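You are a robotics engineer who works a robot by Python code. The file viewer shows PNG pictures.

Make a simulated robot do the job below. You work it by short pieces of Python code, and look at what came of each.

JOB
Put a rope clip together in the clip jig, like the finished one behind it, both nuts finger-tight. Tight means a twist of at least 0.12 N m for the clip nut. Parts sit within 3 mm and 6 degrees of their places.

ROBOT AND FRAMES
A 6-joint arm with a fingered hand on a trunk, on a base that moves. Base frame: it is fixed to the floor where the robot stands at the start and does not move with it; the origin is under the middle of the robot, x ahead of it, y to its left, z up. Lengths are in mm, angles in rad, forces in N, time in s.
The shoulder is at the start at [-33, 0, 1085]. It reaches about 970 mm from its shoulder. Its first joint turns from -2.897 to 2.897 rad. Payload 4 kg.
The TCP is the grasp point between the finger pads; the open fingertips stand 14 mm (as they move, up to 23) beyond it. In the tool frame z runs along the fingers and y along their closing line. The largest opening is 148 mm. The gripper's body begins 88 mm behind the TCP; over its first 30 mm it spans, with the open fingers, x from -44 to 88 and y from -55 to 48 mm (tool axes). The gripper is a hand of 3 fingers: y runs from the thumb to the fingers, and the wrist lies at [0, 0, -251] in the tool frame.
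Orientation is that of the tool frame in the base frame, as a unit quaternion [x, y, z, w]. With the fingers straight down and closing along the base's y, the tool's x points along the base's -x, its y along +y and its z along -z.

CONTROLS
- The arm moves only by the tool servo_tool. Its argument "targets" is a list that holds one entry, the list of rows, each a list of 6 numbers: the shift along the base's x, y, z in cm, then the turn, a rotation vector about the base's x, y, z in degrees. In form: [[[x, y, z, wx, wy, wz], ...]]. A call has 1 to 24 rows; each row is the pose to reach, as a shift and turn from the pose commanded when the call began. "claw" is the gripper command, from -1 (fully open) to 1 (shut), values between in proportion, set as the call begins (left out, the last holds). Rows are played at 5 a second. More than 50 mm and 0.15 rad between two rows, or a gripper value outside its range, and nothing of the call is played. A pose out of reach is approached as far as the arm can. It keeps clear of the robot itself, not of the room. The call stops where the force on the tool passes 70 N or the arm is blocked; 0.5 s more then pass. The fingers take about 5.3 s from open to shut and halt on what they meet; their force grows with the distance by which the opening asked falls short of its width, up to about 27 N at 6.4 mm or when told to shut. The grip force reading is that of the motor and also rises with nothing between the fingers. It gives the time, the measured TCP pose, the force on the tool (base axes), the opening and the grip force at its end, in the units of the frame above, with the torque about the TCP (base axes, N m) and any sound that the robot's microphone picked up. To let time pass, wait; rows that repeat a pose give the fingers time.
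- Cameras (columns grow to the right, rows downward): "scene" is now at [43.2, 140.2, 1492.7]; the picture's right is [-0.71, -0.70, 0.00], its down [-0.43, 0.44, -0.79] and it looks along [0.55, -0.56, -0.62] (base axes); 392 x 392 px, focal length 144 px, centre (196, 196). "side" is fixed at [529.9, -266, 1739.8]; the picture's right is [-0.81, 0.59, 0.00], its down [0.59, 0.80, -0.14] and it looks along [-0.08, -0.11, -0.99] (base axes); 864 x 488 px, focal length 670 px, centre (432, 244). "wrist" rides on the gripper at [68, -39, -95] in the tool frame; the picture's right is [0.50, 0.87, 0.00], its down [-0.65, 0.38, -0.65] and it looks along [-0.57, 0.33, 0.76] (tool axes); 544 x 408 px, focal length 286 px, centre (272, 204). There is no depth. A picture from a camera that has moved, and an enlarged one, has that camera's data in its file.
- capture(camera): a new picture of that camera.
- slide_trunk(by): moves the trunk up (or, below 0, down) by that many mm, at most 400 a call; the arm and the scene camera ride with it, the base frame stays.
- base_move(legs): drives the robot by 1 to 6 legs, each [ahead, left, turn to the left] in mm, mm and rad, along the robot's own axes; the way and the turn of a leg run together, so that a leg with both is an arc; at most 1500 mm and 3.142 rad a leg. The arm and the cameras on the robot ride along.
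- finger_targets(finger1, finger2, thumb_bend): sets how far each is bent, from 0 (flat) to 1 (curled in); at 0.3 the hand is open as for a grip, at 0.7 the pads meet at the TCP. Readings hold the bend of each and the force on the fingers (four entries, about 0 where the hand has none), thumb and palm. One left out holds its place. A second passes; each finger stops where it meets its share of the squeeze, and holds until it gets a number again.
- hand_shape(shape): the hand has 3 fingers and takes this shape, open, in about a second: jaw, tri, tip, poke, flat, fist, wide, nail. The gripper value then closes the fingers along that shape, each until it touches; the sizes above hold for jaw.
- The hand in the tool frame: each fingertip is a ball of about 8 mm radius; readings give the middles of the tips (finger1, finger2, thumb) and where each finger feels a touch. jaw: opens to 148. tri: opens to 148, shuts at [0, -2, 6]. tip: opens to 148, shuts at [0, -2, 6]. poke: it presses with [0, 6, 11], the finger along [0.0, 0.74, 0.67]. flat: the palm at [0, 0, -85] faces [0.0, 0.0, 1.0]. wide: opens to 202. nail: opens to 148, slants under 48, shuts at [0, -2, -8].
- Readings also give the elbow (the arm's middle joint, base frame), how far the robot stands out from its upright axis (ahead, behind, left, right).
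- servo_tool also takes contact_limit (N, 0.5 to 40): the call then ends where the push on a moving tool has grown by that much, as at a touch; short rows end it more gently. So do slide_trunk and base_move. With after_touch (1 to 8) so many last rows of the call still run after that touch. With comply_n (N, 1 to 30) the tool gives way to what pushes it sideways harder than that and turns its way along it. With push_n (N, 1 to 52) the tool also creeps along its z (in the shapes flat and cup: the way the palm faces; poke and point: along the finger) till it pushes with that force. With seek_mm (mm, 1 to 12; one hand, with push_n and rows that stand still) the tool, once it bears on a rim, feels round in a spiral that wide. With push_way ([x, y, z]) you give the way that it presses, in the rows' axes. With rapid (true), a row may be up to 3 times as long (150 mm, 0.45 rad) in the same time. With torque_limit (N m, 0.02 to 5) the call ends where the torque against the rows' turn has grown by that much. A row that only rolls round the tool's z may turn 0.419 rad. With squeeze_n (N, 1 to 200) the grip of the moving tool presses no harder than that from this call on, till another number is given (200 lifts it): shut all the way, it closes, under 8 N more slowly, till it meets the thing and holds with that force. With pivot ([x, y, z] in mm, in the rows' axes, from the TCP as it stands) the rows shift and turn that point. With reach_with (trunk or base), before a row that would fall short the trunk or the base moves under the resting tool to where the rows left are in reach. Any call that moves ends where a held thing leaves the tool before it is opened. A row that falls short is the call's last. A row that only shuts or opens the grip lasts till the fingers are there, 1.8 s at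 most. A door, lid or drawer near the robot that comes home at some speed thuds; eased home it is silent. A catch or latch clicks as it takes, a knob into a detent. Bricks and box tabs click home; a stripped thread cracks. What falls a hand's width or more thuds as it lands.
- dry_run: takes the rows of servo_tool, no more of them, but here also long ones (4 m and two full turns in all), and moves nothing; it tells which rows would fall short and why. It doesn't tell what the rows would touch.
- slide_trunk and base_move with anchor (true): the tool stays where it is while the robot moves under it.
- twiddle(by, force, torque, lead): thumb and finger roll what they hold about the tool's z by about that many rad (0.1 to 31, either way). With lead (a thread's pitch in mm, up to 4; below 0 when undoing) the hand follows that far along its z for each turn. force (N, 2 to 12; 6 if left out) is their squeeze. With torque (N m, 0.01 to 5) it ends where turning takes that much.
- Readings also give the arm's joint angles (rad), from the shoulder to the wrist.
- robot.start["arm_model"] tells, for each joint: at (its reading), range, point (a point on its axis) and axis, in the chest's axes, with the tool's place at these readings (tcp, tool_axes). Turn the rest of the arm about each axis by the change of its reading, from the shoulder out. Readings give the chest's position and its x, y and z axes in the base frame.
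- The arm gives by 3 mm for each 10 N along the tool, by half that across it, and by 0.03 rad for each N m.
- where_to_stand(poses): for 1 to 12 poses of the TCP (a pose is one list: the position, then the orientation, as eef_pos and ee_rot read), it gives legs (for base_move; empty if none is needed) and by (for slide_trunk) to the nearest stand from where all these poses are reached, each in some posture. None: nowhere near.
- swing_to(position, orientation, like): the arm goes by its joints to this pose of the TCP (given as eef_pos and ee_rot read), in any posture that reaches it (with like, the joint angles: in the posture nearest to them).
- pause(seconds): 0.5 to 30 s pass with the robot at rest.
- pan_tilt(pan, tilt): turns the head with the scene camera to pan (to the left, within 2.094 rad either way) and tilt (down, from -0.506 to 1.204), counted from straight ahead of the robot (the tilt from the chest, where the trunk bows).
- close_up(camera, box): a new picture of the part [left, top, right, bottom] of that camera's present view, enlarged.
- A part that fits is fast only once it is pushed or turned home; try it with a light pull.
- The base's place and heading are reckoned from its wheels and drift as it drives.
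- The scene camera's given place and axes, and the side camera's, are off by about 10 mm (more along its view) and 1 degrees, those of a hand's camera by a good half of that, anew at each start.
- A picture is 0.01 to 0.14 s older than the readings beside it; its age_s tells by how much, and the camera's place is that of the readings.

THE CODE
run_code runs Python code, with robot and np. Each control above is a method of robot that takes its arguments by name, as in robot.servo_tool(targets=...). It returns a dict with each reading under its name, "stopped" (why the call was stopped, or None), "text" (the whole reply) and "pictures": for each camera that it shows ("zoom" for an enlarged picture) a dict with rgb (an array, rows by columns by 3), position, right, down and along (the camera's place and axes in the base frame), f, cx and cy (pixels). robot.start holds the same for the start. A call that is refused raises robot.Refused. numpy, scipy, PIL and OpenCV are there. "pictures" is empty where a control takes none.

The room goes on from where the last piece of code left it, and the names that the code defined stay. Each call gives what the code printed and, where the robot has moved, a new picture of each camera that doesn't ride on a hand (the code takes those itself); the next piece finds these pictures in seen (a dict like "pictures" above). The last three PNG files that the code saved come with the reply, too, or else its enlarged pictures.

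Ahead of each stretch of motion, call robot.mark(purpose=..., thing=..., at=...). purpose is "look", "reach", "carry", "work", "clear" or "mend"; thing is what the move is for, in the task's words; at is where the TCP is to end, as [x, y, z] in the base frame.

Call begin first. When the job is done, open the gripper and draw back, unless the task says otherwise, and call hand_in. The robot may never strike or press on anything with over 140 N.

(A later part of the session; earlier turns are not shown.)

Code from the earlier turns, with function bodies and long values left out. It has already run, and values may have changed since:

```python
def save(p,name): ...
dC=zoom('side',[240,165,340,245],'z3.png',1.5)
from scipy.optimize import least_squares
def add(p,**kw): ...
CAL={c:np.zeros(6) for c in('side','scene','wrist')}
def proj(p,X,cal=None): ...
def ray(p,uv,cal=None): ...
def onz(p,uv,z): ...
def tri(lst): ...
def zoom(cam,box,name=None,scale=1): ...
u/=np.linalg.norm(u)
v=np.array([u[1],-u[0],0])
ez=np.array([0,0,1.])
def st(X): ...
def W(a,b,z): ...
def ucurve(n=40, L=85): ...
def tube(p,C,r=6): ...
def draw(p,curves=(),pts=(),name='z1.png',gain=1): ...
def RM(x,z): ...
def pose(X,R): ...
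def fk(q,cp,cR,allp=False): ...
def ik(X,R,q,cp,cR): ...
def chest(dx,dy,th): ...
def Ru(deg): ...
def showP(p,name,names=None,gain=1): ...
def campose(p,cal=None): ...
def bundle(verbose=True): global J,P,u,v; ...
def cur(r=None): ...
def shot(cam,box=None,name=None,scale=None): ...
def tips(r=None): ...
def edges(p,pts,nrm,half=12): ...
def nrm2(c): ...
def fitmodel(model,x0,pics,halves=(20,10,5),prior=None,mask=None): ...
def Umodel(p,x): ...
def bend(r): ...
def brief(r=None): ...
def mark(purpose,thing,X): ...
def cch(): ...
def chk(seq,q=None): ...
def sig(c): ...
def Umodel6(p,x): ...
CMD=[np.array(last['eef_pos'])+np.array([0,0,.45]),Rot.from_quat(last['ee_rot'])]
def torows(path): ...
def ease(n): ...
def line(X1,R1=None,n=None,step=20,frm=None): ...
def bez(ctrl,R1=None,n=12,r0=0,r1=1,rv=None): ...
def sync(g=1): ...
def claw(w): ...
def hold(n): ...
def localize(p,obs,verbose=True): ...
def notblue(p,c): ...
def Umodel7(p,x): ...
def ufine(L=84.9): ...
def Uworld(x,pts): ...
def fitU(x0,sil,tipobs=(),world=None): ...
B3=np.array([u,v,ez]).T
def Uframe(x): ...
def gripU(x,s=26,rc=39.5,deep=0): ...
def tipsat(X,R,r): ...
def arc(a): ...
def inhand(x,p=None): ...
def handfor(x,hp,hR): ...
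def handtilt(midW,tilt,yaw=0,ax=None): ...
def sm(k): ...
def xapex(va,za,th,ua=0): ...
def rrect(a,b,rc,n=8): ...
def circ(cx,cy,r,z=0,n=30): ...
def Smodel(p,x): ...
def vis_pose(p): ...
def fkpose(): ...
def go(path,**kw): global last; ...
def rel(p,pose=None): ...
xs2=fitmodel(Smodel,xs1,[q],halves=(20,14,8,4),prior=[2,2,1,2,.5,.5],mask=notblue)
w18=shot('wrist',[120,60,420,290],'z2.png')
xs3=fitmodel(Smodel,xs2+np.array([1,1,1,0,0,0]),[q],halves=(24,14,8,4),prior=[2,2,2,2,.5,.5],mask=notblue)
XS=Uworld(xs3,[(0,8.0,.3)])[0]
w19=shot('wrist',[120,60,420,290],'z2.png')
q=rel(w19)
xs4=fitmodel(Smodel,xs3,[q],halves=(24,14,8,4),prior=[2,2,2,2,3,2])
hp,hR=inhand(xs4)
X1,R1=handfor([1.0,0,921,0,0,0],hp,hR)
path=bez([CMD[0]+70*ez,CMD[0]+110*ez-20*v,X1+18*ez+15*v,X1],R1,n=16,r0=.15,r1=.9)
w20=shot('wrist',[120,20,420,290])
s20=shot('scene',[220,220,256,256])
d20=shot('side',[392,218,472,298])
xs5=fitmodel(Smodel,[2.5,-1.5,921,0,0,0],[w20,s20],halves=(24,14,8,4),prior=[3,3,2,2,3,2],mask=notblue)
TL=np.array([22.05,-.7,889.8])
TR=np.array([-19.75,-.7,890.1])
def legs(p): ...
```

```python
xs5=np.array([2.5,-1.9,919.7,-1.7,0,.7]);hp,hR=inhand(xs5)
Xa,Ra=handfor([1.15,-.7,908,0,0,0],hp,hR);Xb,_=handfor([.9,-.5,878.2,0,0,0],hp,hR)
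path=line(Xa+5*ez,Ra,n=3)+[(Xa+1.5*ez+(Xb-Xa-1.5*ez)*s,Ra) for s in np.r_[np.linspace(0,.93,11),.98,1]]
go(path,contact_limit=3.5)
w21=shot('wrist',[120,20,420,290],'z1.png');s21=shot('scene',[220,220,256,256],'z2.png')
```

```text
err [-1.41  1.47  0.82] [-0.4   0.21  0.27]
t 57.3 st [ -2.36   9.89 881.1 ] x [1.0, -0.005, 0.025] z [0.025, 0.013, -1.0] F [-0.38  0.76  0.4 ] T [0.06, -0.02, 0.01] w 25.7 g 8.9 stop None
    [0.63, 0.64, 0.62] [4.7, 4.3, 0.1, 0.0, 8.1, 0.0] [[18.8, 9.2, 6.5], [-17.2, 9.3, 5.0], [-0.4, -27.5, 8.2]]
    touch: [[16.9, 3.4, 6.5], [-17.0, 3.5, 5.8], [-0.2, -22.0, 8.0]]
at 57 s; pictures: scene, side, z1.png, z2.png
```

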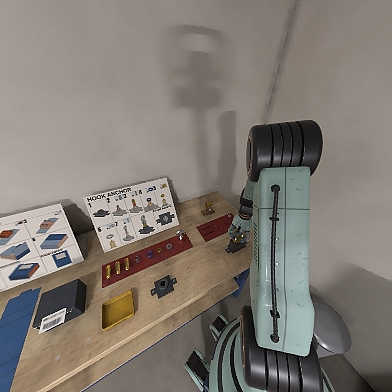

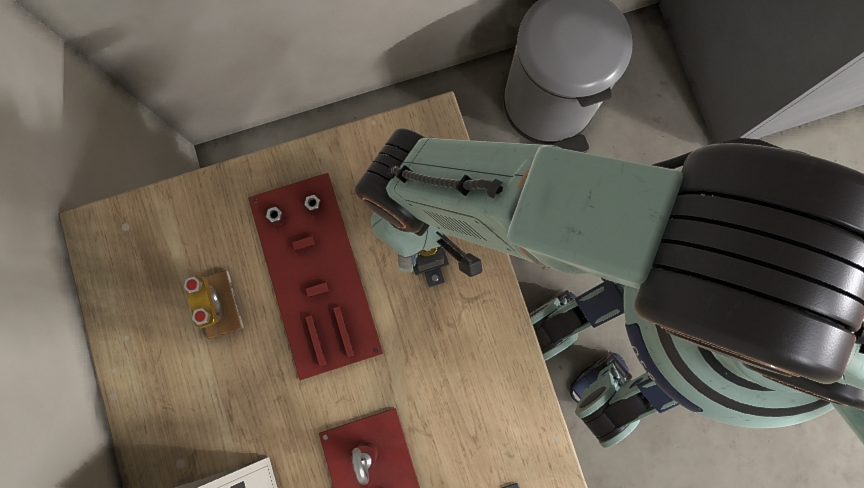

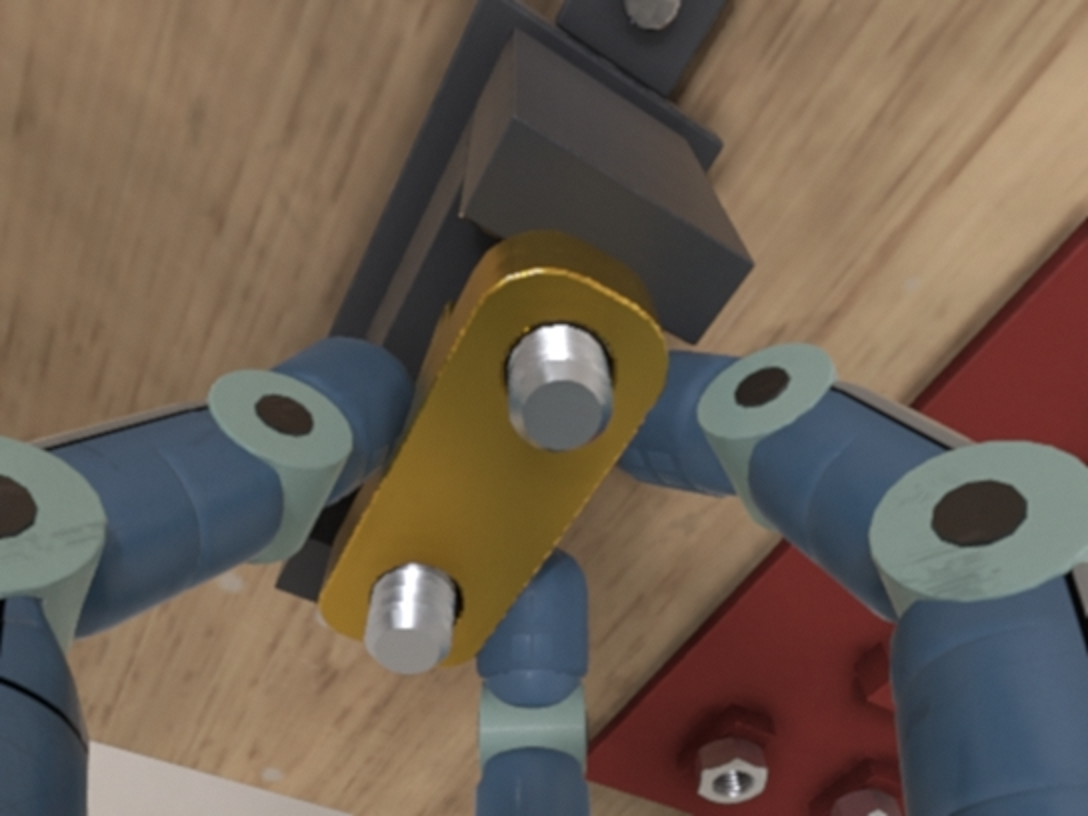

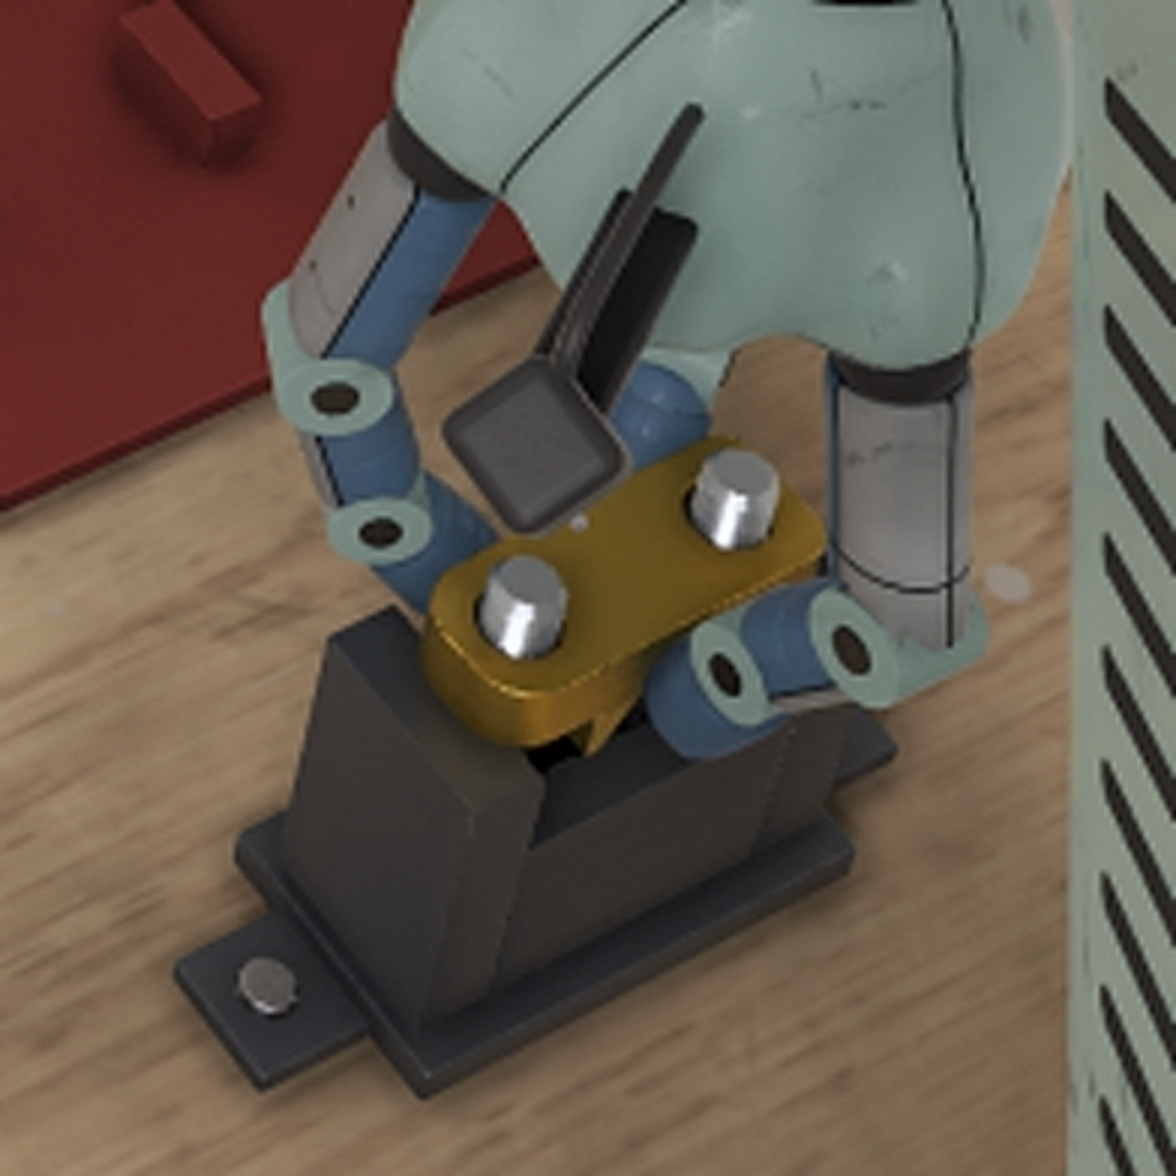

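```python
localize(w21,[(w21,k,uv) for k,uv in dict(Lif=(698,343),Lin=(461,214),Lof=(753,264),Lon=(516,118),nn=(732,783),sL=(653,7),Ron=(276,587)).items()])
CAL[s21['shot']]=np.zeros(6)
def locscene(p):
    k=p['f']/s20['f'];m=lambda a:((a[0]-s20['cx'])*k+p['cx'],(a[1]-s20['cy'])*k+p['cy'])
    localize(p,[(p,n,m(uv)) for n,uv in dict(Lin=(542,778),Lof=(331,638),Lon=(476,812),Lif=(396,606),Ron=(891,600),sL=(269,985)).items()],False)
locscene(s21)
xs6=fitmodel(Smodel,[.9,0,878.7,0,0,0],[w21,s21],halves=(14,8,4),prior=[2,2,2,2,2,2],mask=notblue)
print('tips',st(tri([(w21,(561,415)),(s21,(527,579))])),st(tri([(w21,(409,648)),(s21,(738,473))])),st(vis_pose(w21)[0]),st(CMD[0]))
if abs(xs6[2]-878.7)<1.6:
    mark('clear','saddle of the rope clip',CMD[0]+30*ez)
    last=robot.hand_shape(shape='tip');brief()
    def Ryaw(deg): a=np.radians(deg+90);return RM(u*np.cos(a)+v*np.sin(a),-ez)   # deg: the thumb's direction from u toward v
    XN=P['nn'].copy();XN[2]=823.6
    mark('reach','first clip nut',XN)
    path=bez([CMD[0]+75*ez,CMD[0]+70*ez+20*v,XN+110*ez,XN+60*ez,XN+20*ez],Ryaw(-60),n=21,r0=.15,r1=.9);chk(path[1::2])
    go(path,claw=claw(32))
    w22=shot('wrist',[170,80,370,230],'z1.png');s22=shot('scene',[205,208,255,258],'z2.png');d22=shot('side',[382,198,462,278],'z3.png')
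```

```text
loc [-0.31 -1.01 -2.5   1.58  0.81  0.4 ] [-4.45  0.52  4.58  1.03 -0.73  0.5  -0.5   0.06  0.41  2.83 -0.07 -4.64  0.63  0.06]
fit [  0.48  -0.28 878.97   0.81  -0.15   1.6 ] median res 1.0793774835240268
tips [ 22.25  -0.79 889.66] [-17.53  -1.58 892.36] [ -0.13   7.6  880.61] [ -1.17   8.64 880.4 ]
t 58.2 st [ -2.11   9.7  881.  ] x [1.0, -0.005, 0.025] z [0.025, 0.013, -1.0] F [ 0.38 -1.07  0.6 ] T [-0.02, -0.01, -0.01] w 137.0 g 0.1 stop None
    [0.33, 0.31, 0.33] [0.0, 0.0, 0.1, 0.0, 0.0, 0.0] [[65.5, 38.6, 7.5], [-69.0, 40.1, 6.7], [0.8, -78.9, 7.0]]
   [ -1.35   9.49 900.26] [ 0.98  0.34  0.    2.08  0.28  0.66 -0.89] 0.0 wrist-trunk 441 OK
   [ -3.34  14.06 919.44] [ 0.99  0.31  0.    2.06  0.26  0.71 -0.85] 0.0 wrist-trunk 446 OK
   [-10.1   25.45 932.55] [ 0.99  0.31  0.    2.    0.24  0.76 -0.77] 0.0 wrist-trunk 459 OK
   [-23.66  44.86 936.98] [ 0.98  0.35  0.    1.92  0.22  0.8  -0.68] 0.0 wrist-trunk 482 OK
   [-42.87  69.85 932.39] [ 0.98  0.42  0.    1.8   0.21  0.84 -0.58] 0.0 wrist-trunk 513 OK
   [-63.41  95.01 920.12] [ 0.97  0.51  0.    1.69  0.2   0.86 -0.48] 0.0 wrist-trunk 545 OK
   [-80.16 114.72 902.54] [ 0.97  0.59  0.    1.59  0.19  0.87 -0.39] 0.0 wrist-trunk 571 OK
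   [-90.23 126.24 882.75] [ 0.96  0.66  0.    1.53  0.18  0.86 -0.31] 0.0 wrist-trunk 586 OK
   [-94.22 130.73 864.02] [ 0.96  0.7   0.    1.51  0.18  0.84 -0.25] 0.0 wrist-trunk 592 OK
   [-94.99 131.58 849.09] [ 0.96  0.73  0.    1.51  0.18  0.82 -0.24] 0.0 wrist-trunk 593 OK
err [-1.52 -0.37 -0.8 ] [ 0.17  0.19 -0.06]
t 63.1 st [-96.53 131.23 842.8 ] x [0.866, 0.501, -0.0] z [0.002, -0.004, -1.0] F [ 0.38 -0.13  0.4 ] T [0.05, 0.04, 0.0] w 32.3 g 0.0 stop None
    [0.62, 0.62, 0.62] [0.0, 0.0, 0.0, 0.0, 0.0, 0.0] [[21.7, 11.1, 5.4], [-21.6, 12.3, 4.8], [0.4, -23.8, 5.9]]
at 63 s; pictures: scene, side, z1.png, z2.png, z3.png
```

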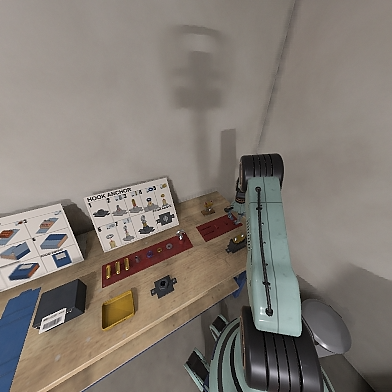

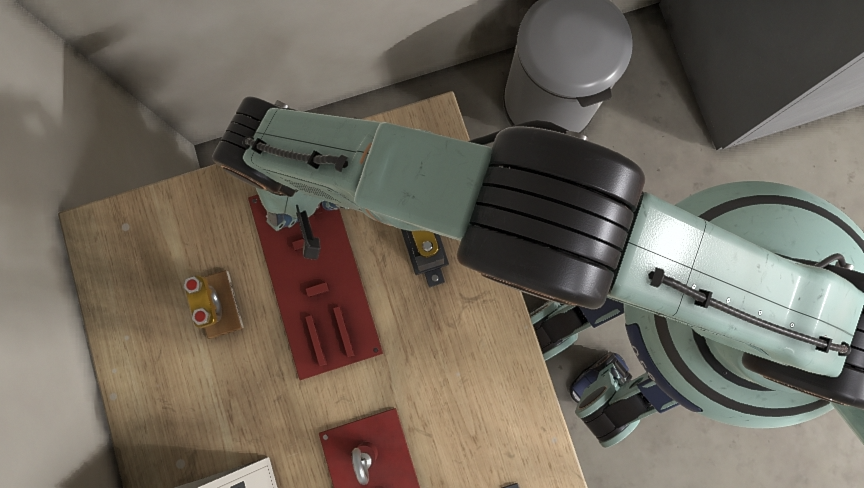

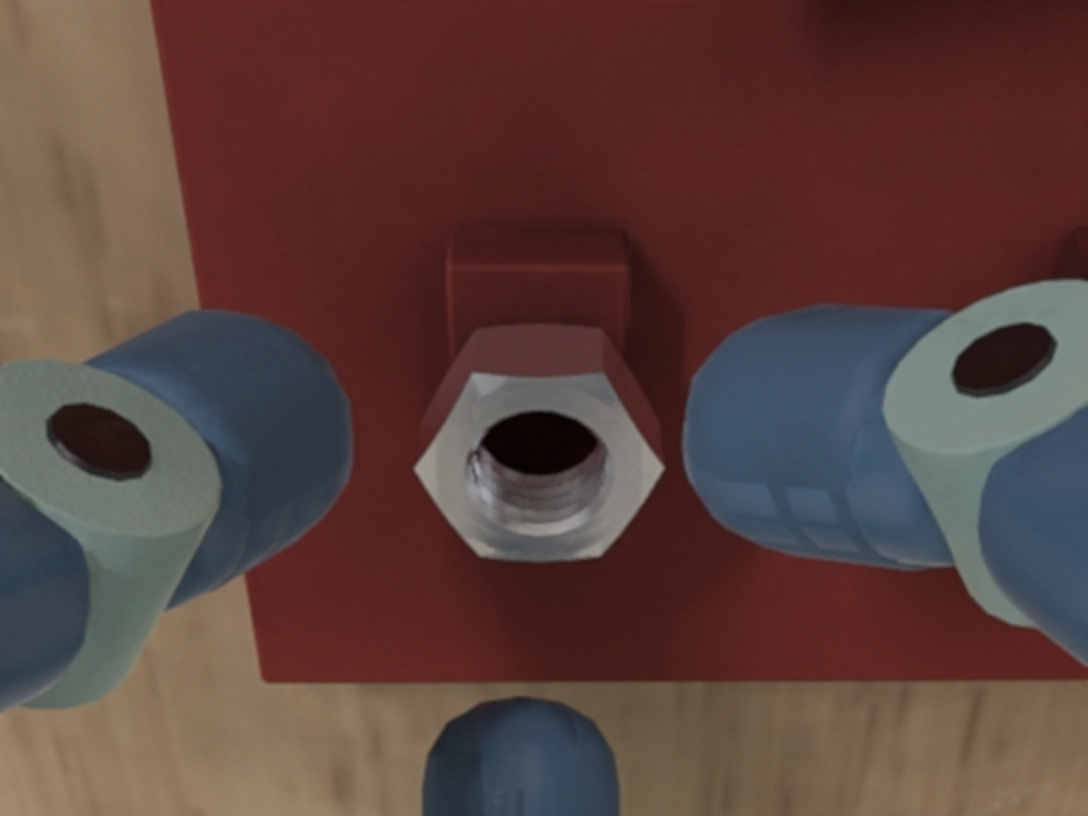

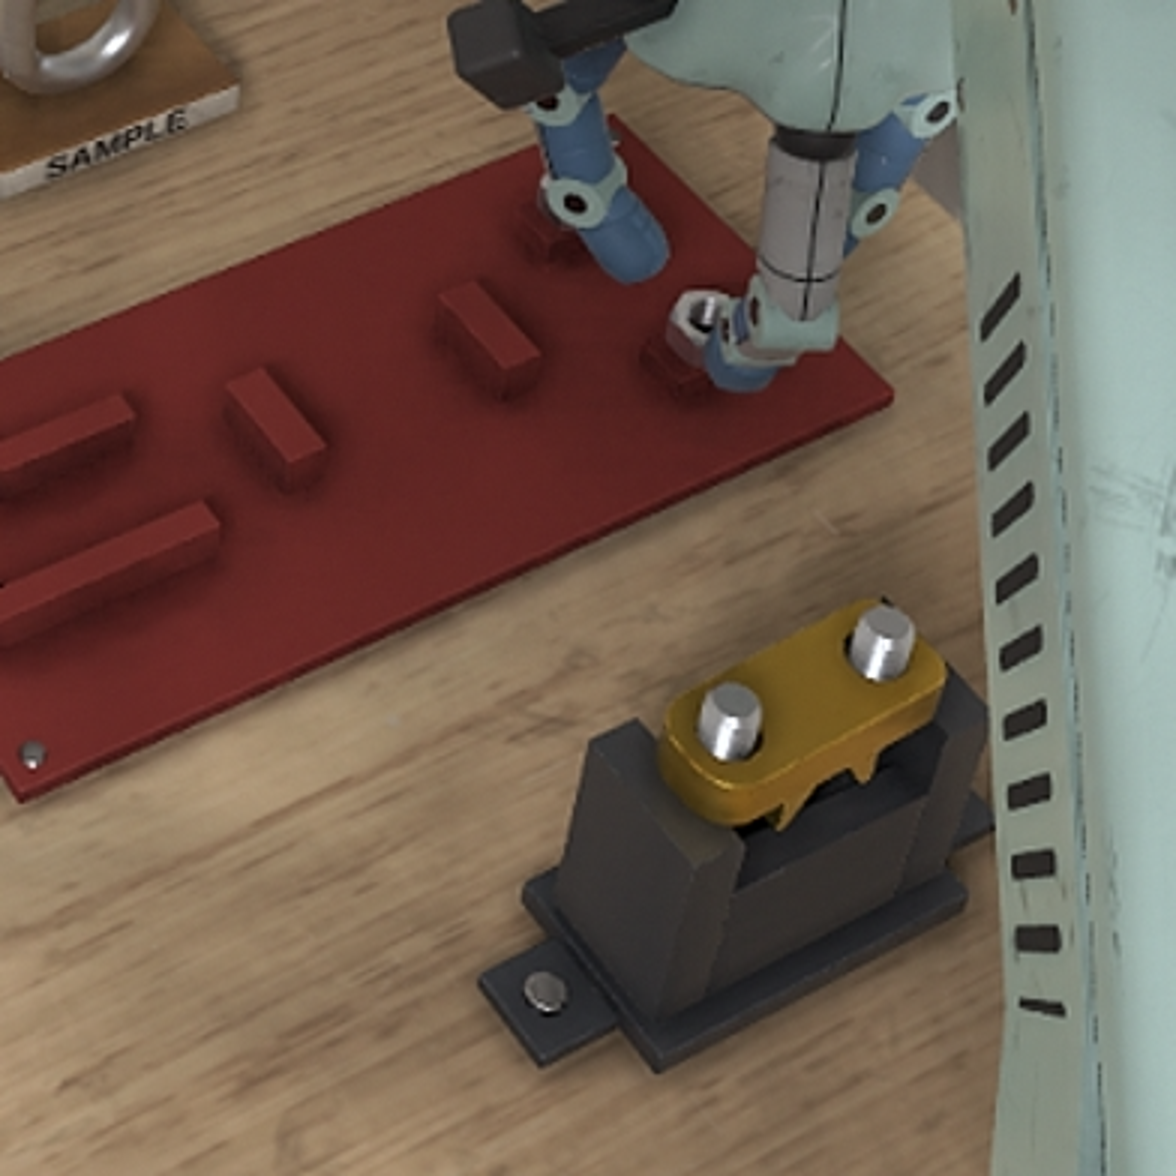

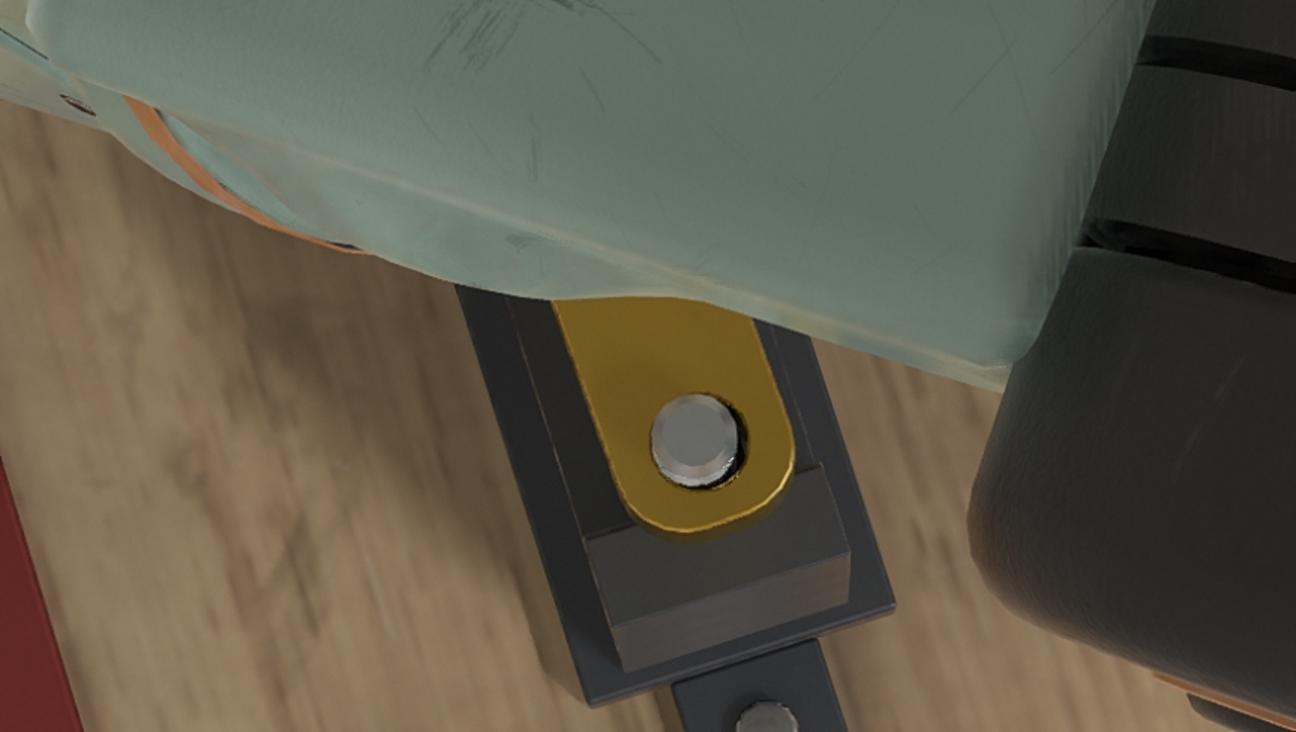

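```python
locscene(s22)
TL=st(tri([(s22,(733,699)),(d22,(694,436))]));TR=st(onz(s22,(885,623),TL[2]+.2));print(TL,TR,np.linalg.norm(TL-TR))
c=np.array([st(onz(dC,a,820.0)) for a in [(517,385),(569,434),(551,501),(482,521),(431,473),(448,404)]]);print('AF',np.linalg.norm(c-c.mean(0),axis=1).mean()*np.sqrt(3))
AF=18.0
def hexpts(x,z=-.5,af=None):
    r=(af or AF)/np.sqrt(3);return Uworld(x,[(r*np.cos(a),r*np.sin(a),z) for a in np.radians([-30,30,90,150,210,270])])
def fitnut(q,corners,x0,prior):
    idx=[i for i,c in enumerate(corners) if c is not None];uv=np.array([corners[i] for i in idx])
    s=least_squares(lambda x:np.r_[((proj(q,hexpts(x))[idx]-uv)/1.5).ravel(),(x-x0)/np.array(prior)],np.array(x0,float));print('nut',s.x,'res',s.fun[:-6]);return s.x
q=rel(w22);cs=[(474,373),(604,374),(664,467),(601,557),(479,556),(415,468)]
c=np.array([st(onz(q,a,820.0)) for a in cs]);print('AF',np.linalg.norm(c-c.mean(0),axis=1).mean()*np.sqrt(3),c.mean(0))
xn=fitnut(q,cs,[-95,131.6,820.5,0,0,0],[3,3,.7,3,.2,.2])
for h in (9,10,11): print(h,proj(q,hexpts(xn,-h+.5))[:2])
print(st(CMD[0]))
```

```text
[ 22.83  -0.93 890.33] [-18.95  -0.78 890.53] 41.782378926743334
AF 18.904753254066133
AF 19.110873122366446 [-95.93 133.05 820.  ]
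nut [-93.44 133.07 824.26   0.17   0.01   0.16] res [ 1.07  1.34 -0.88  0.58 -2.01  0.7  -1.96 -2.29  1.77 -1.47  1.96  0.27]
9 [[478.53 328.18]
 [599.81 328.08]]
10 [[478.87 322.62]
 [599.47 322.53]]
11 [[479.22 317.13]
 [599.13 317.04]]
[-95.24 131.55 843.48]
at 63 s; pictures: none, as the robot has not moved
```

```python
AF=18.95
xn=fitnut(q,cs,[-95,131.6,820.5,0,0,0],[3,3,.7,3,.2,.2])
for h in (9,10,11): print(h,proj(q,hexpts(xn,-h+.5))[:2])
XN=W(xn[0],xn[1],xn[2]+6-3.6)
go(line(XN+11*ez,n=2)+[(XN+d*ez,CMD[1]) for d in (6,2.5,.6,0)],contact_limit=5)
go(hold(2),claw=1,squeeze_n=8)
w23=shot('wrist',[170,100,370,250],'z1.png');s23=shot('scene',[222,208,248,234],'z2.png')
```

```text
nut [-95.59 133.05 821.02   0.17   0.01   0.02] res [ 0.03  0.15  0.15 -0.61 -0.14  0.9  -1.1  -0.93  0.92 -0.11  0.09  0.49]
9 [[476.96 327.48]
 [601.36 327.37]]
10 [[477.31 322.04]
 [601.02 321.94]]
11 [[477.65 316.67]
 [600.68 316.58]]
err [ 0.61 -2.23  0.08] [ 0.15  0.16 -0.05]
t 64.6 st [-94.98 130.82 823.5 ] x [0.866, 0.501, -0.0] z [0.002, -0.004, -1.0] F [ 0.   0.  -1.2] T [-0.01, -0.03, 0.03] w 32.3 g 0.1 stop None
    [0.62, 0.62, 0.62] [0.0, 0.1, 0.2, 0.0, 0.1, 0.0] [[21.7, 11.1, 5.4], [-21.6, 12.3, 4.8], [0.4, -23.8, 5.9]]
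err [-0.94 -0.25  1.87] [ 0.02  0.1  -0.04]
t 66.2 st [-96.44 132.47 825.3 ] x [0.866, 0.501, -0.001] z [0.0, -0.003, -1.0] F [-1.33  1.07  2.7 ] T [-0.02, 0.01, 0.01] w 17.1 g 8.2 stop None
    [0.67, 0.65, 0.66] [6.8, 7.3, 0.0, 0.1, 5.6, 0.1] [[12.1, 7.9, 5.0], [-15.9, 9.4, 4.9], [0.2, -12.4, 5.5]]
    mean force: [0.0, -0.87, 1.03]
    touch: [[7.9, 3.6, 6.8], [-12.1, 7.0, 6.5], [-1.0, -7.2, 6.3]]
at 66 s; pictures: scene, side, z1.png, z2.png
```

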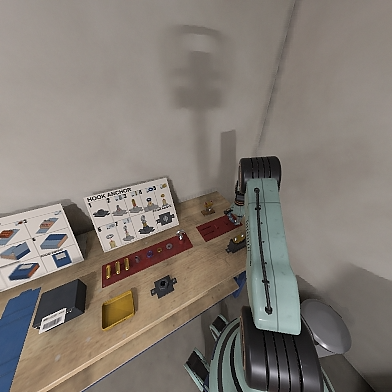

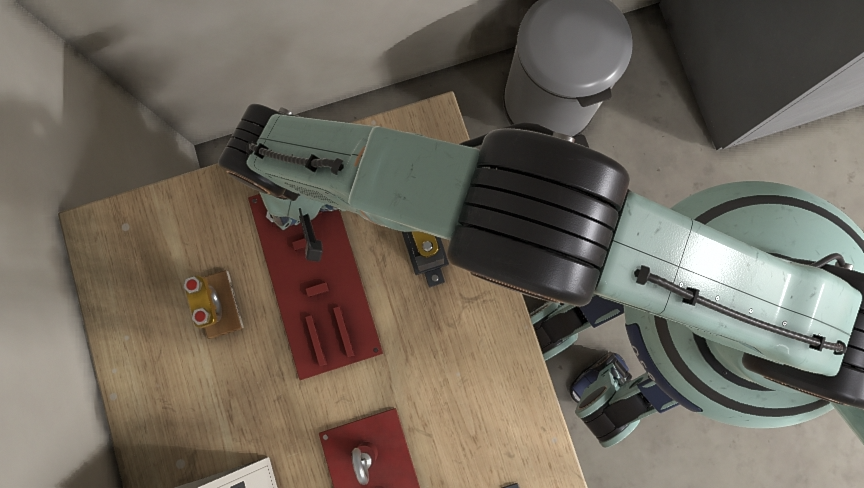

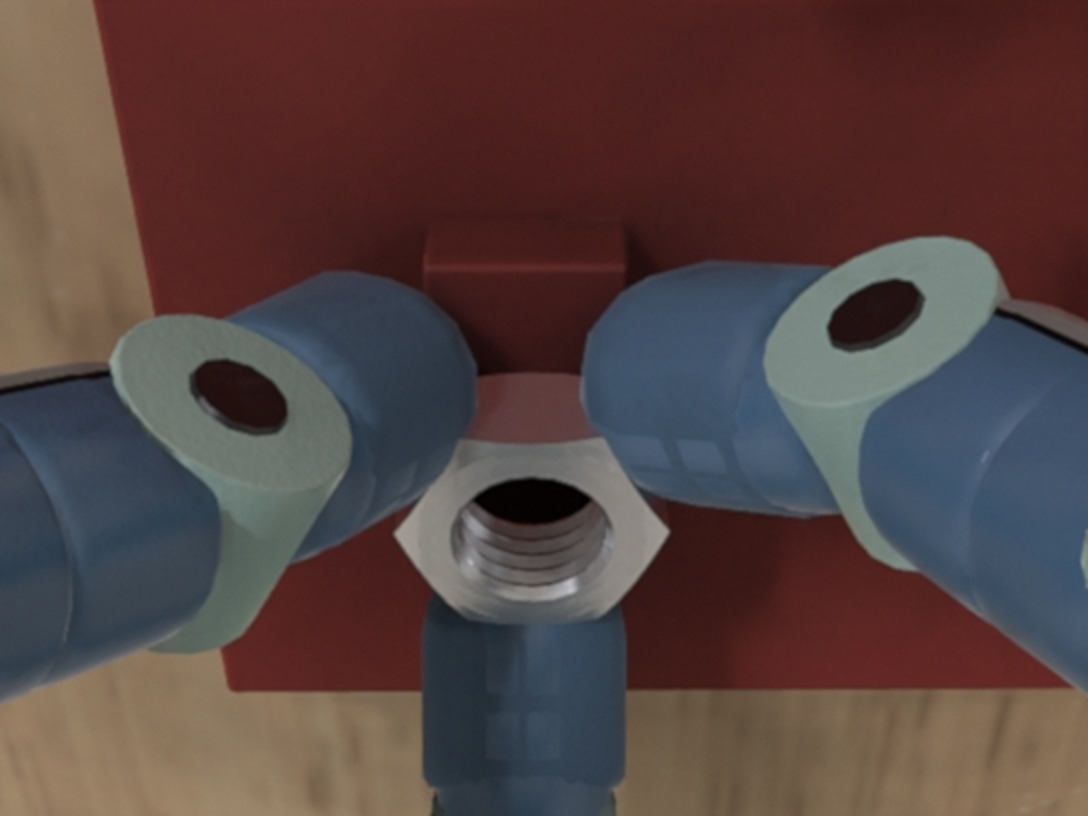

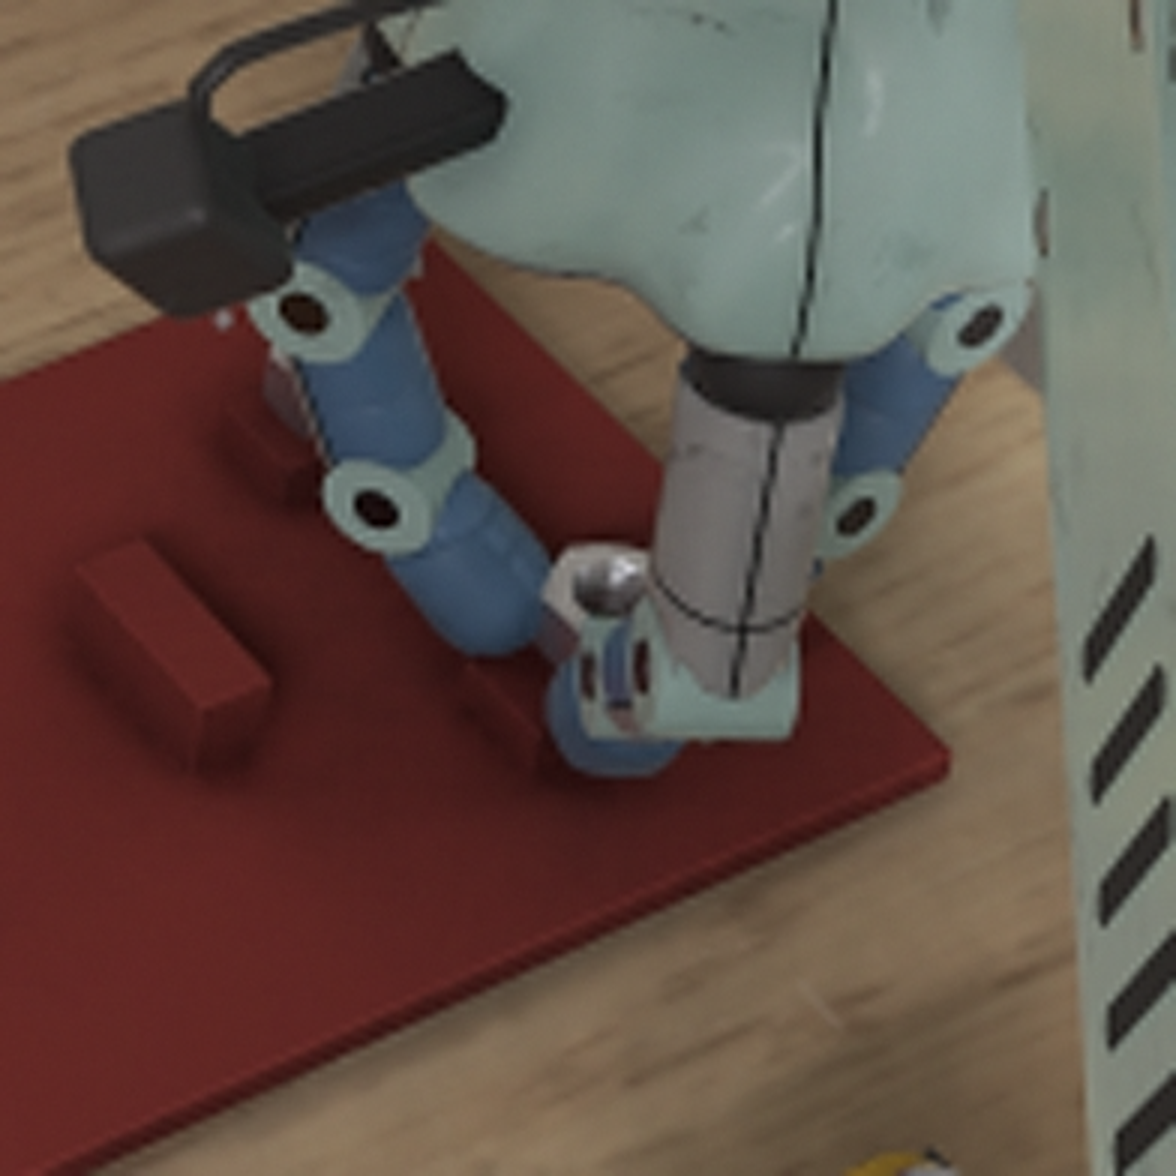

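```python
X1=W(TR[0]+1,TR[1]+.5,914)
mark('carry','first clip nut onto the right leg',X1-12*ez)
go(bez([CMD[0]+65*ez,CMD[0]+110*ez-15*v,X1+22*ez+12*v-6*u,X1],Ryaw(-60),n=16))
w24=shot('wrist',[170,100,370,250],'z1.png');w24b=shot('wrist',[120,0,480,270]);s24=shot('scene',[220,220,256,256],'z3.png');locscene(s24)
showP(w24b,'z2.png',gain=1.3)
```

```text
err [ 1.44 -1.05 -1.  ] [ 0.07  0.15 -0.06]
t 69.8 st [-16.52  -1.32 913.  ] x [0.866, 0.501, -0.001] z [0.0, -0.003, -1.0] F [-0.25  0.19  0.4 ] T [0.0, 0.0, -0.05] w 16.0 g 7.6 stop None
    [0.67, 0.65, 0.66] [6.7, 6.9, 0.0, 0.1, 7.1, 0.0] [[11.7, 7.5, 5.6], [-15.9, 9.4, 4.9], [0.2, -12.4, 5.5]]
    touch: [[7.4, 3.6, 5.2], [-11.3, 6.2, 5.9], [0.7, -7.5, 6.0]]
z2.png [('Lif', (570, 147)), ('Lin', (329, 147)), ('Lof', (579, 42)), ('Lon', (319, 43)), ('Rif', (547, 486)), ('Rin', (358, 486)), ('Rof', (541, 543)), ('Ron', (363, 543)), ('mRn', (764, 663)), ('nn', (929, 606)), ('sR', (453, 459)), ('slRf', (493, 425)), ('slRn', (410, 427)), ('wRn', (366, 428))]
at 70 s; pictures: scene, side, z1.png, z3.png, z2.png
```

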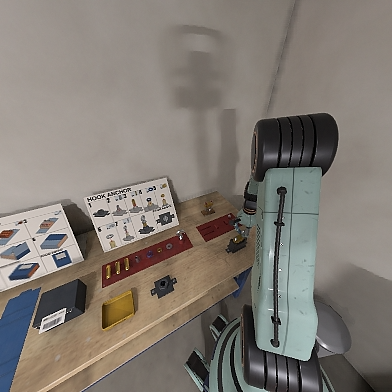

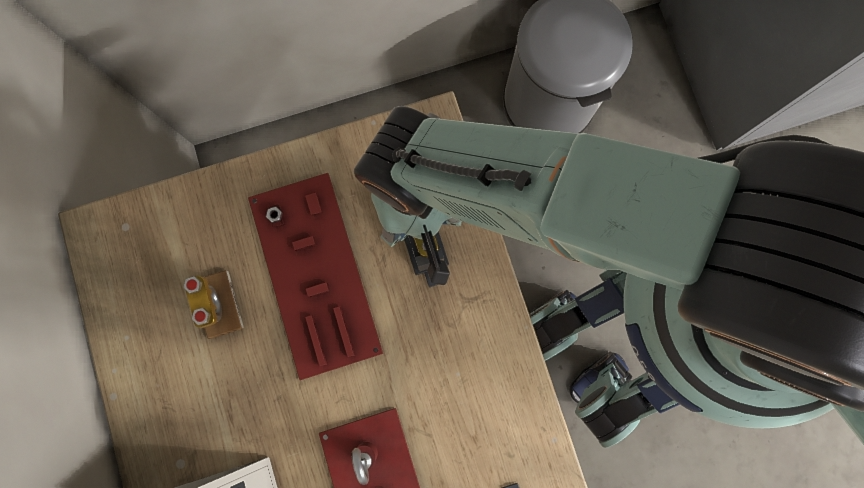

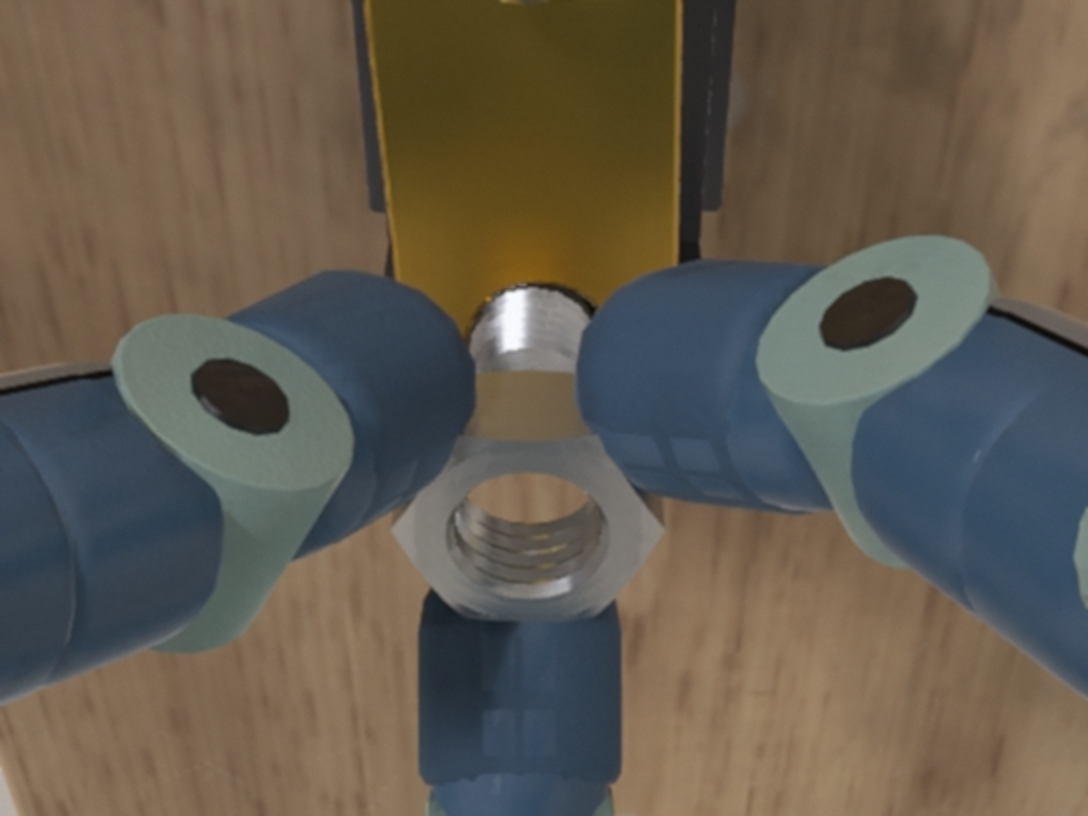

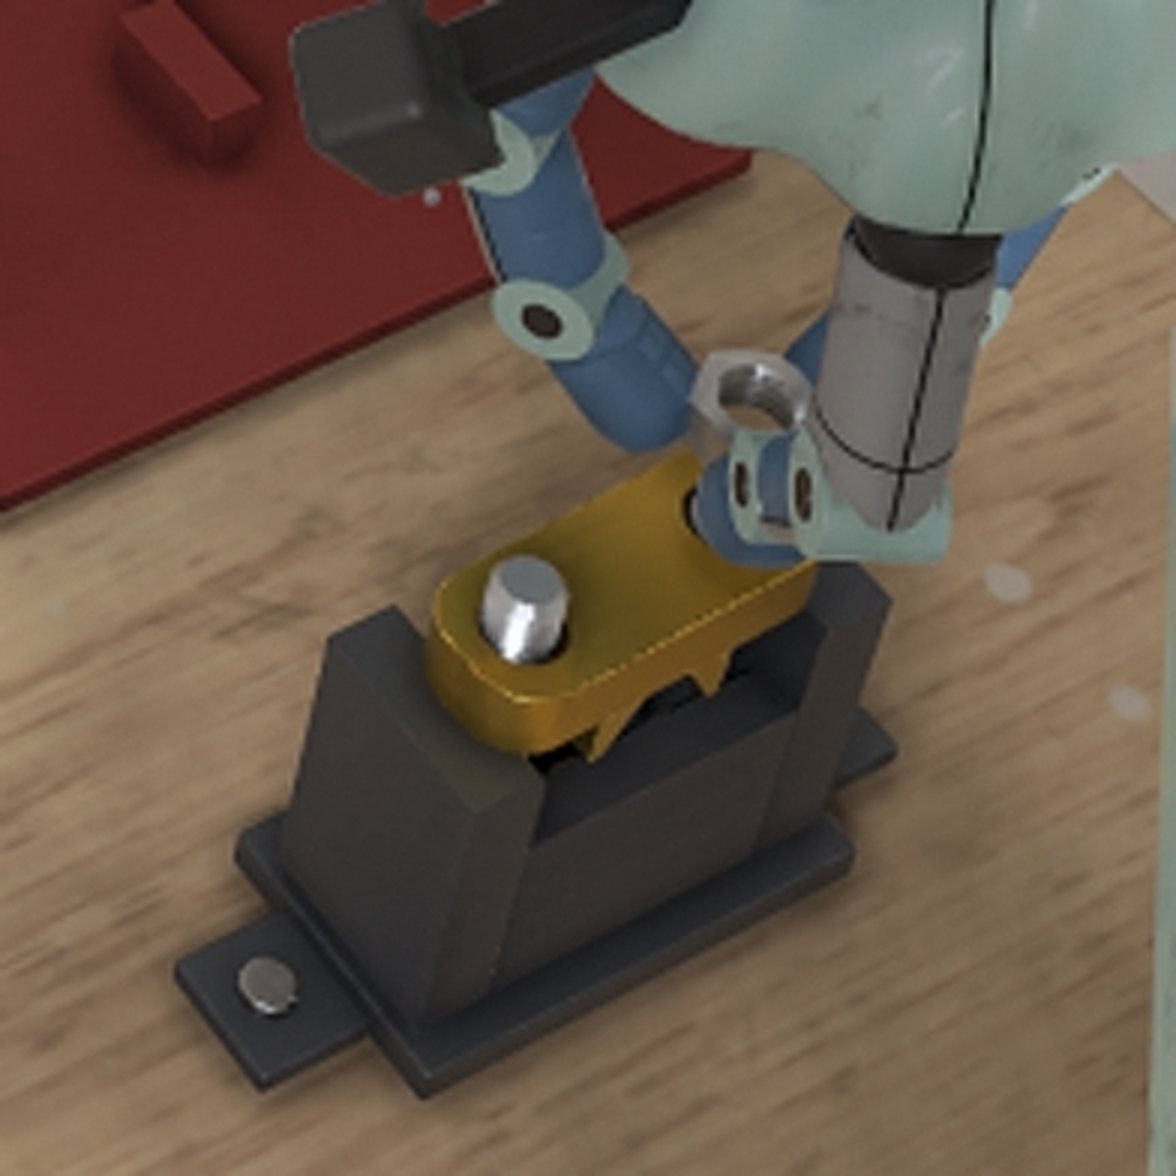

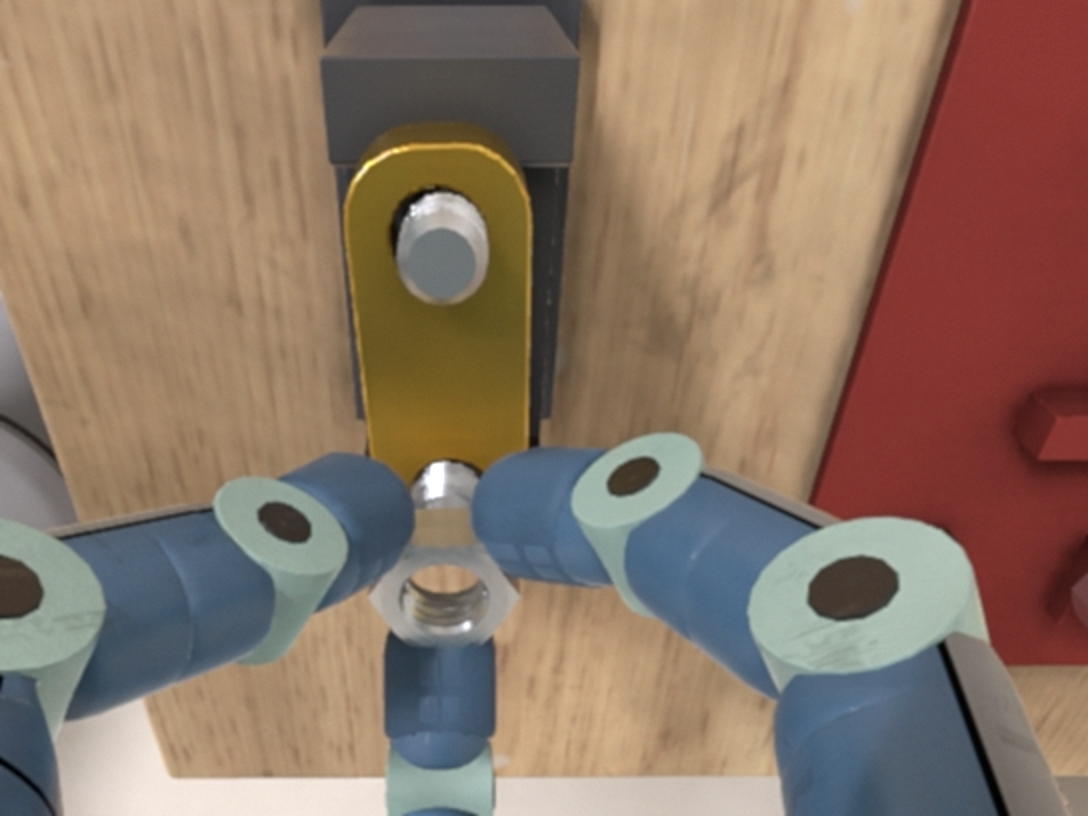

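```python
P['tL']=W(*TL)
localize(w24b,[(w24b,k,uv) for k,uv in dict(Lif=(572,164),Lin=(331,164),Lof=(579,57),Lon=(322,58),tL=(441,262)).items()])
print('tL',st(tri([(w24b,(441,262)),(s24,(528,580))])),'nut top',st(tri([(w24,(527,533)),(s24,(756,392))])),'tcp vis',st(vis_pose(w24)[0]),'cmd',st(CMD[0]))
xn=fitnut(w24,[None,None,(664,529),(596,616),(463,615),(392,529)],[-19,-.5,911,0,0,0],[3,3,2,3,2,2])
print('in tool',vis_pose(w24)[1].inv().apply(W(*xn[:3])-vis_pose(w24)[0]))
print([st(onz(s24,(756,392),z)) for z in (909,910,911,912)],[st(onz(w24,(527,533),z)) for z in (909,910,911,912)])
def ring(T,r,dz=0): return np.array([W(*(a+T)) for a in circ(0,0,r,dz)])
draw(w24,[proj(w24,ring(TR,6,-1.3)),proj(w24,ring(TR,4.7,0)),proj(w24,ring(TR,6,-11.6)),proj(w24,hexpts(xn)),proj(w24,hexpts(xn,-9))],name='z1.png')
```

```text
loc [ 0.24 -1.78 -0.28  1.12 -0.61 -0.52] [-1.1  -1.17 -0.51 -1.47  0.61  1.17 -0.79  0.93  1.63  0.02]
tL [ 22.95  -1.13 890.43] nut top [-16.36  -0.97 911.06] tcp vis [-14.98  -1.6  910.07] cmd [-17.74  -0.43 913.85]
nut [-18.53  -1.06 907.18  -0.06   0.38  -0.92] res [ 0.77 -0.02 -0.83 -0.11  0.79  0.44 -0.73 -0.22]
in tool [-2.81  2.27  2.87]
[array([-18.75,   0.44, 909.  ]), array([-18.03,  -0.08, 910.  ]), array([-17.31,  -0.6 , 911.  ]), array([-16.59,  -1.13, 912.  ])] [array([-17.09,  -1.1 , 909.  ]), array([-16.28,  -1.08, 910.  ]), array([-15.47,  -1.06, 911.  ]), array([-14.66,  -1.04, 912.  ])]
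at 70 s; pictures: z1.png
```

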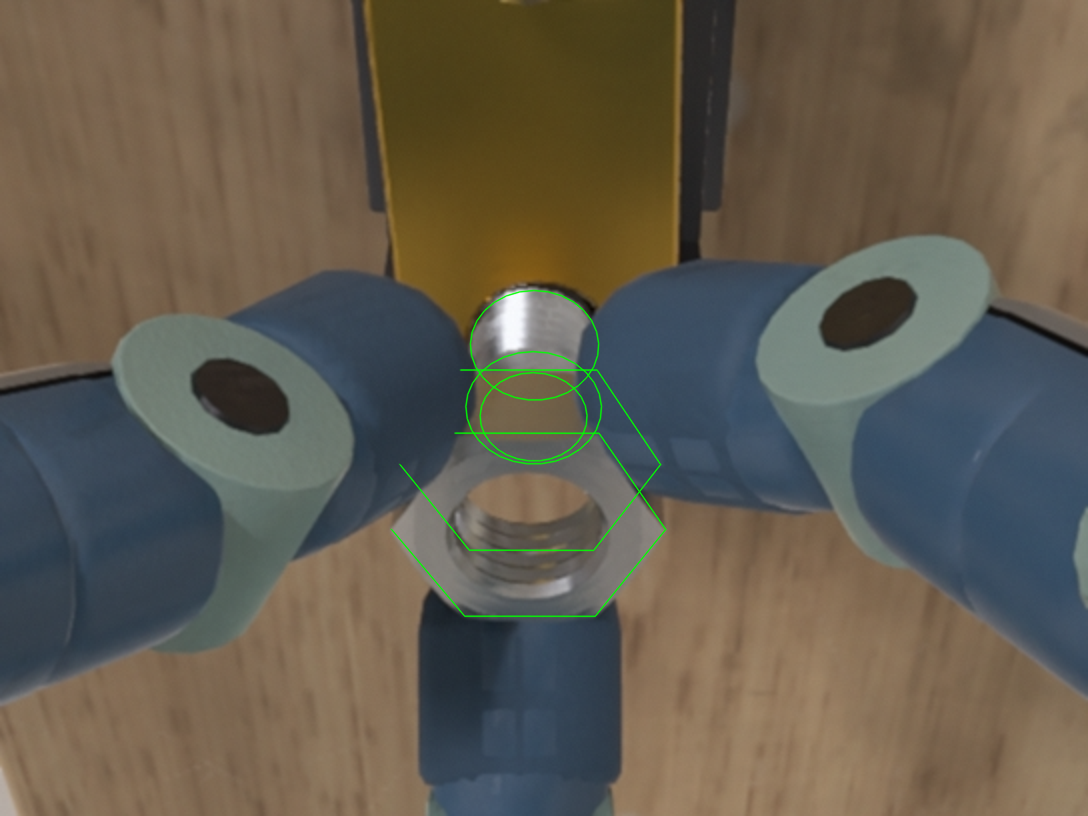

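```python
X1=CMD[0]-1.2*u
go([(X1-d*ez,CMD[1]) for d in (2,5,7.5,9.2,10.4,11.4,12.3,13.1,13.9,14.7)],contact_limit=3)
w25=shot('wrist',[170,100,370,250],'z1.png');w25b=shot('wrist',[120,0,480,270],'z2.png');s25=shot('scene',[220,220,256,256],'z3.png');locscene(s25)
```

```text
err [-0.01  0.34  2.05] [ 0.06  0.13 -0.05]
t 72.1 st [-18.95  -0.09 901.2 ] x [0.866, 0.501, -0.001] z [0.0, -0.003, -1.0] F [-0.25 -1.71  0.8 ] T [-0.02, 0.02, -0.02] w 16.7 g 8.6 stop stopped in row 9: the force on the tool changed by as much as was asked; the commanded pose now lies on the row's line, as far along as the tool got
    [0.67, 0.65, 0.66] [7.0, 7.4, 0.0, 0.1, 7.3, 0.0] [[11.7, 7.5, 5.6], [-15.9, 9.4, 4.9], [0.2, -12.4, 5.5]]
    touch: [[6.9, 4.1, 4.9], [-11.2, 6.0, 4.5], [0.6, -8.1, 5.8]]
    stopped in row 9: the force on the tool changed by as much as was asked; the commanded pose now lies on the row's line, as far along as the tool got
at 72 s; pictures: scene, side, z1.png, z2.png, z3.png
```

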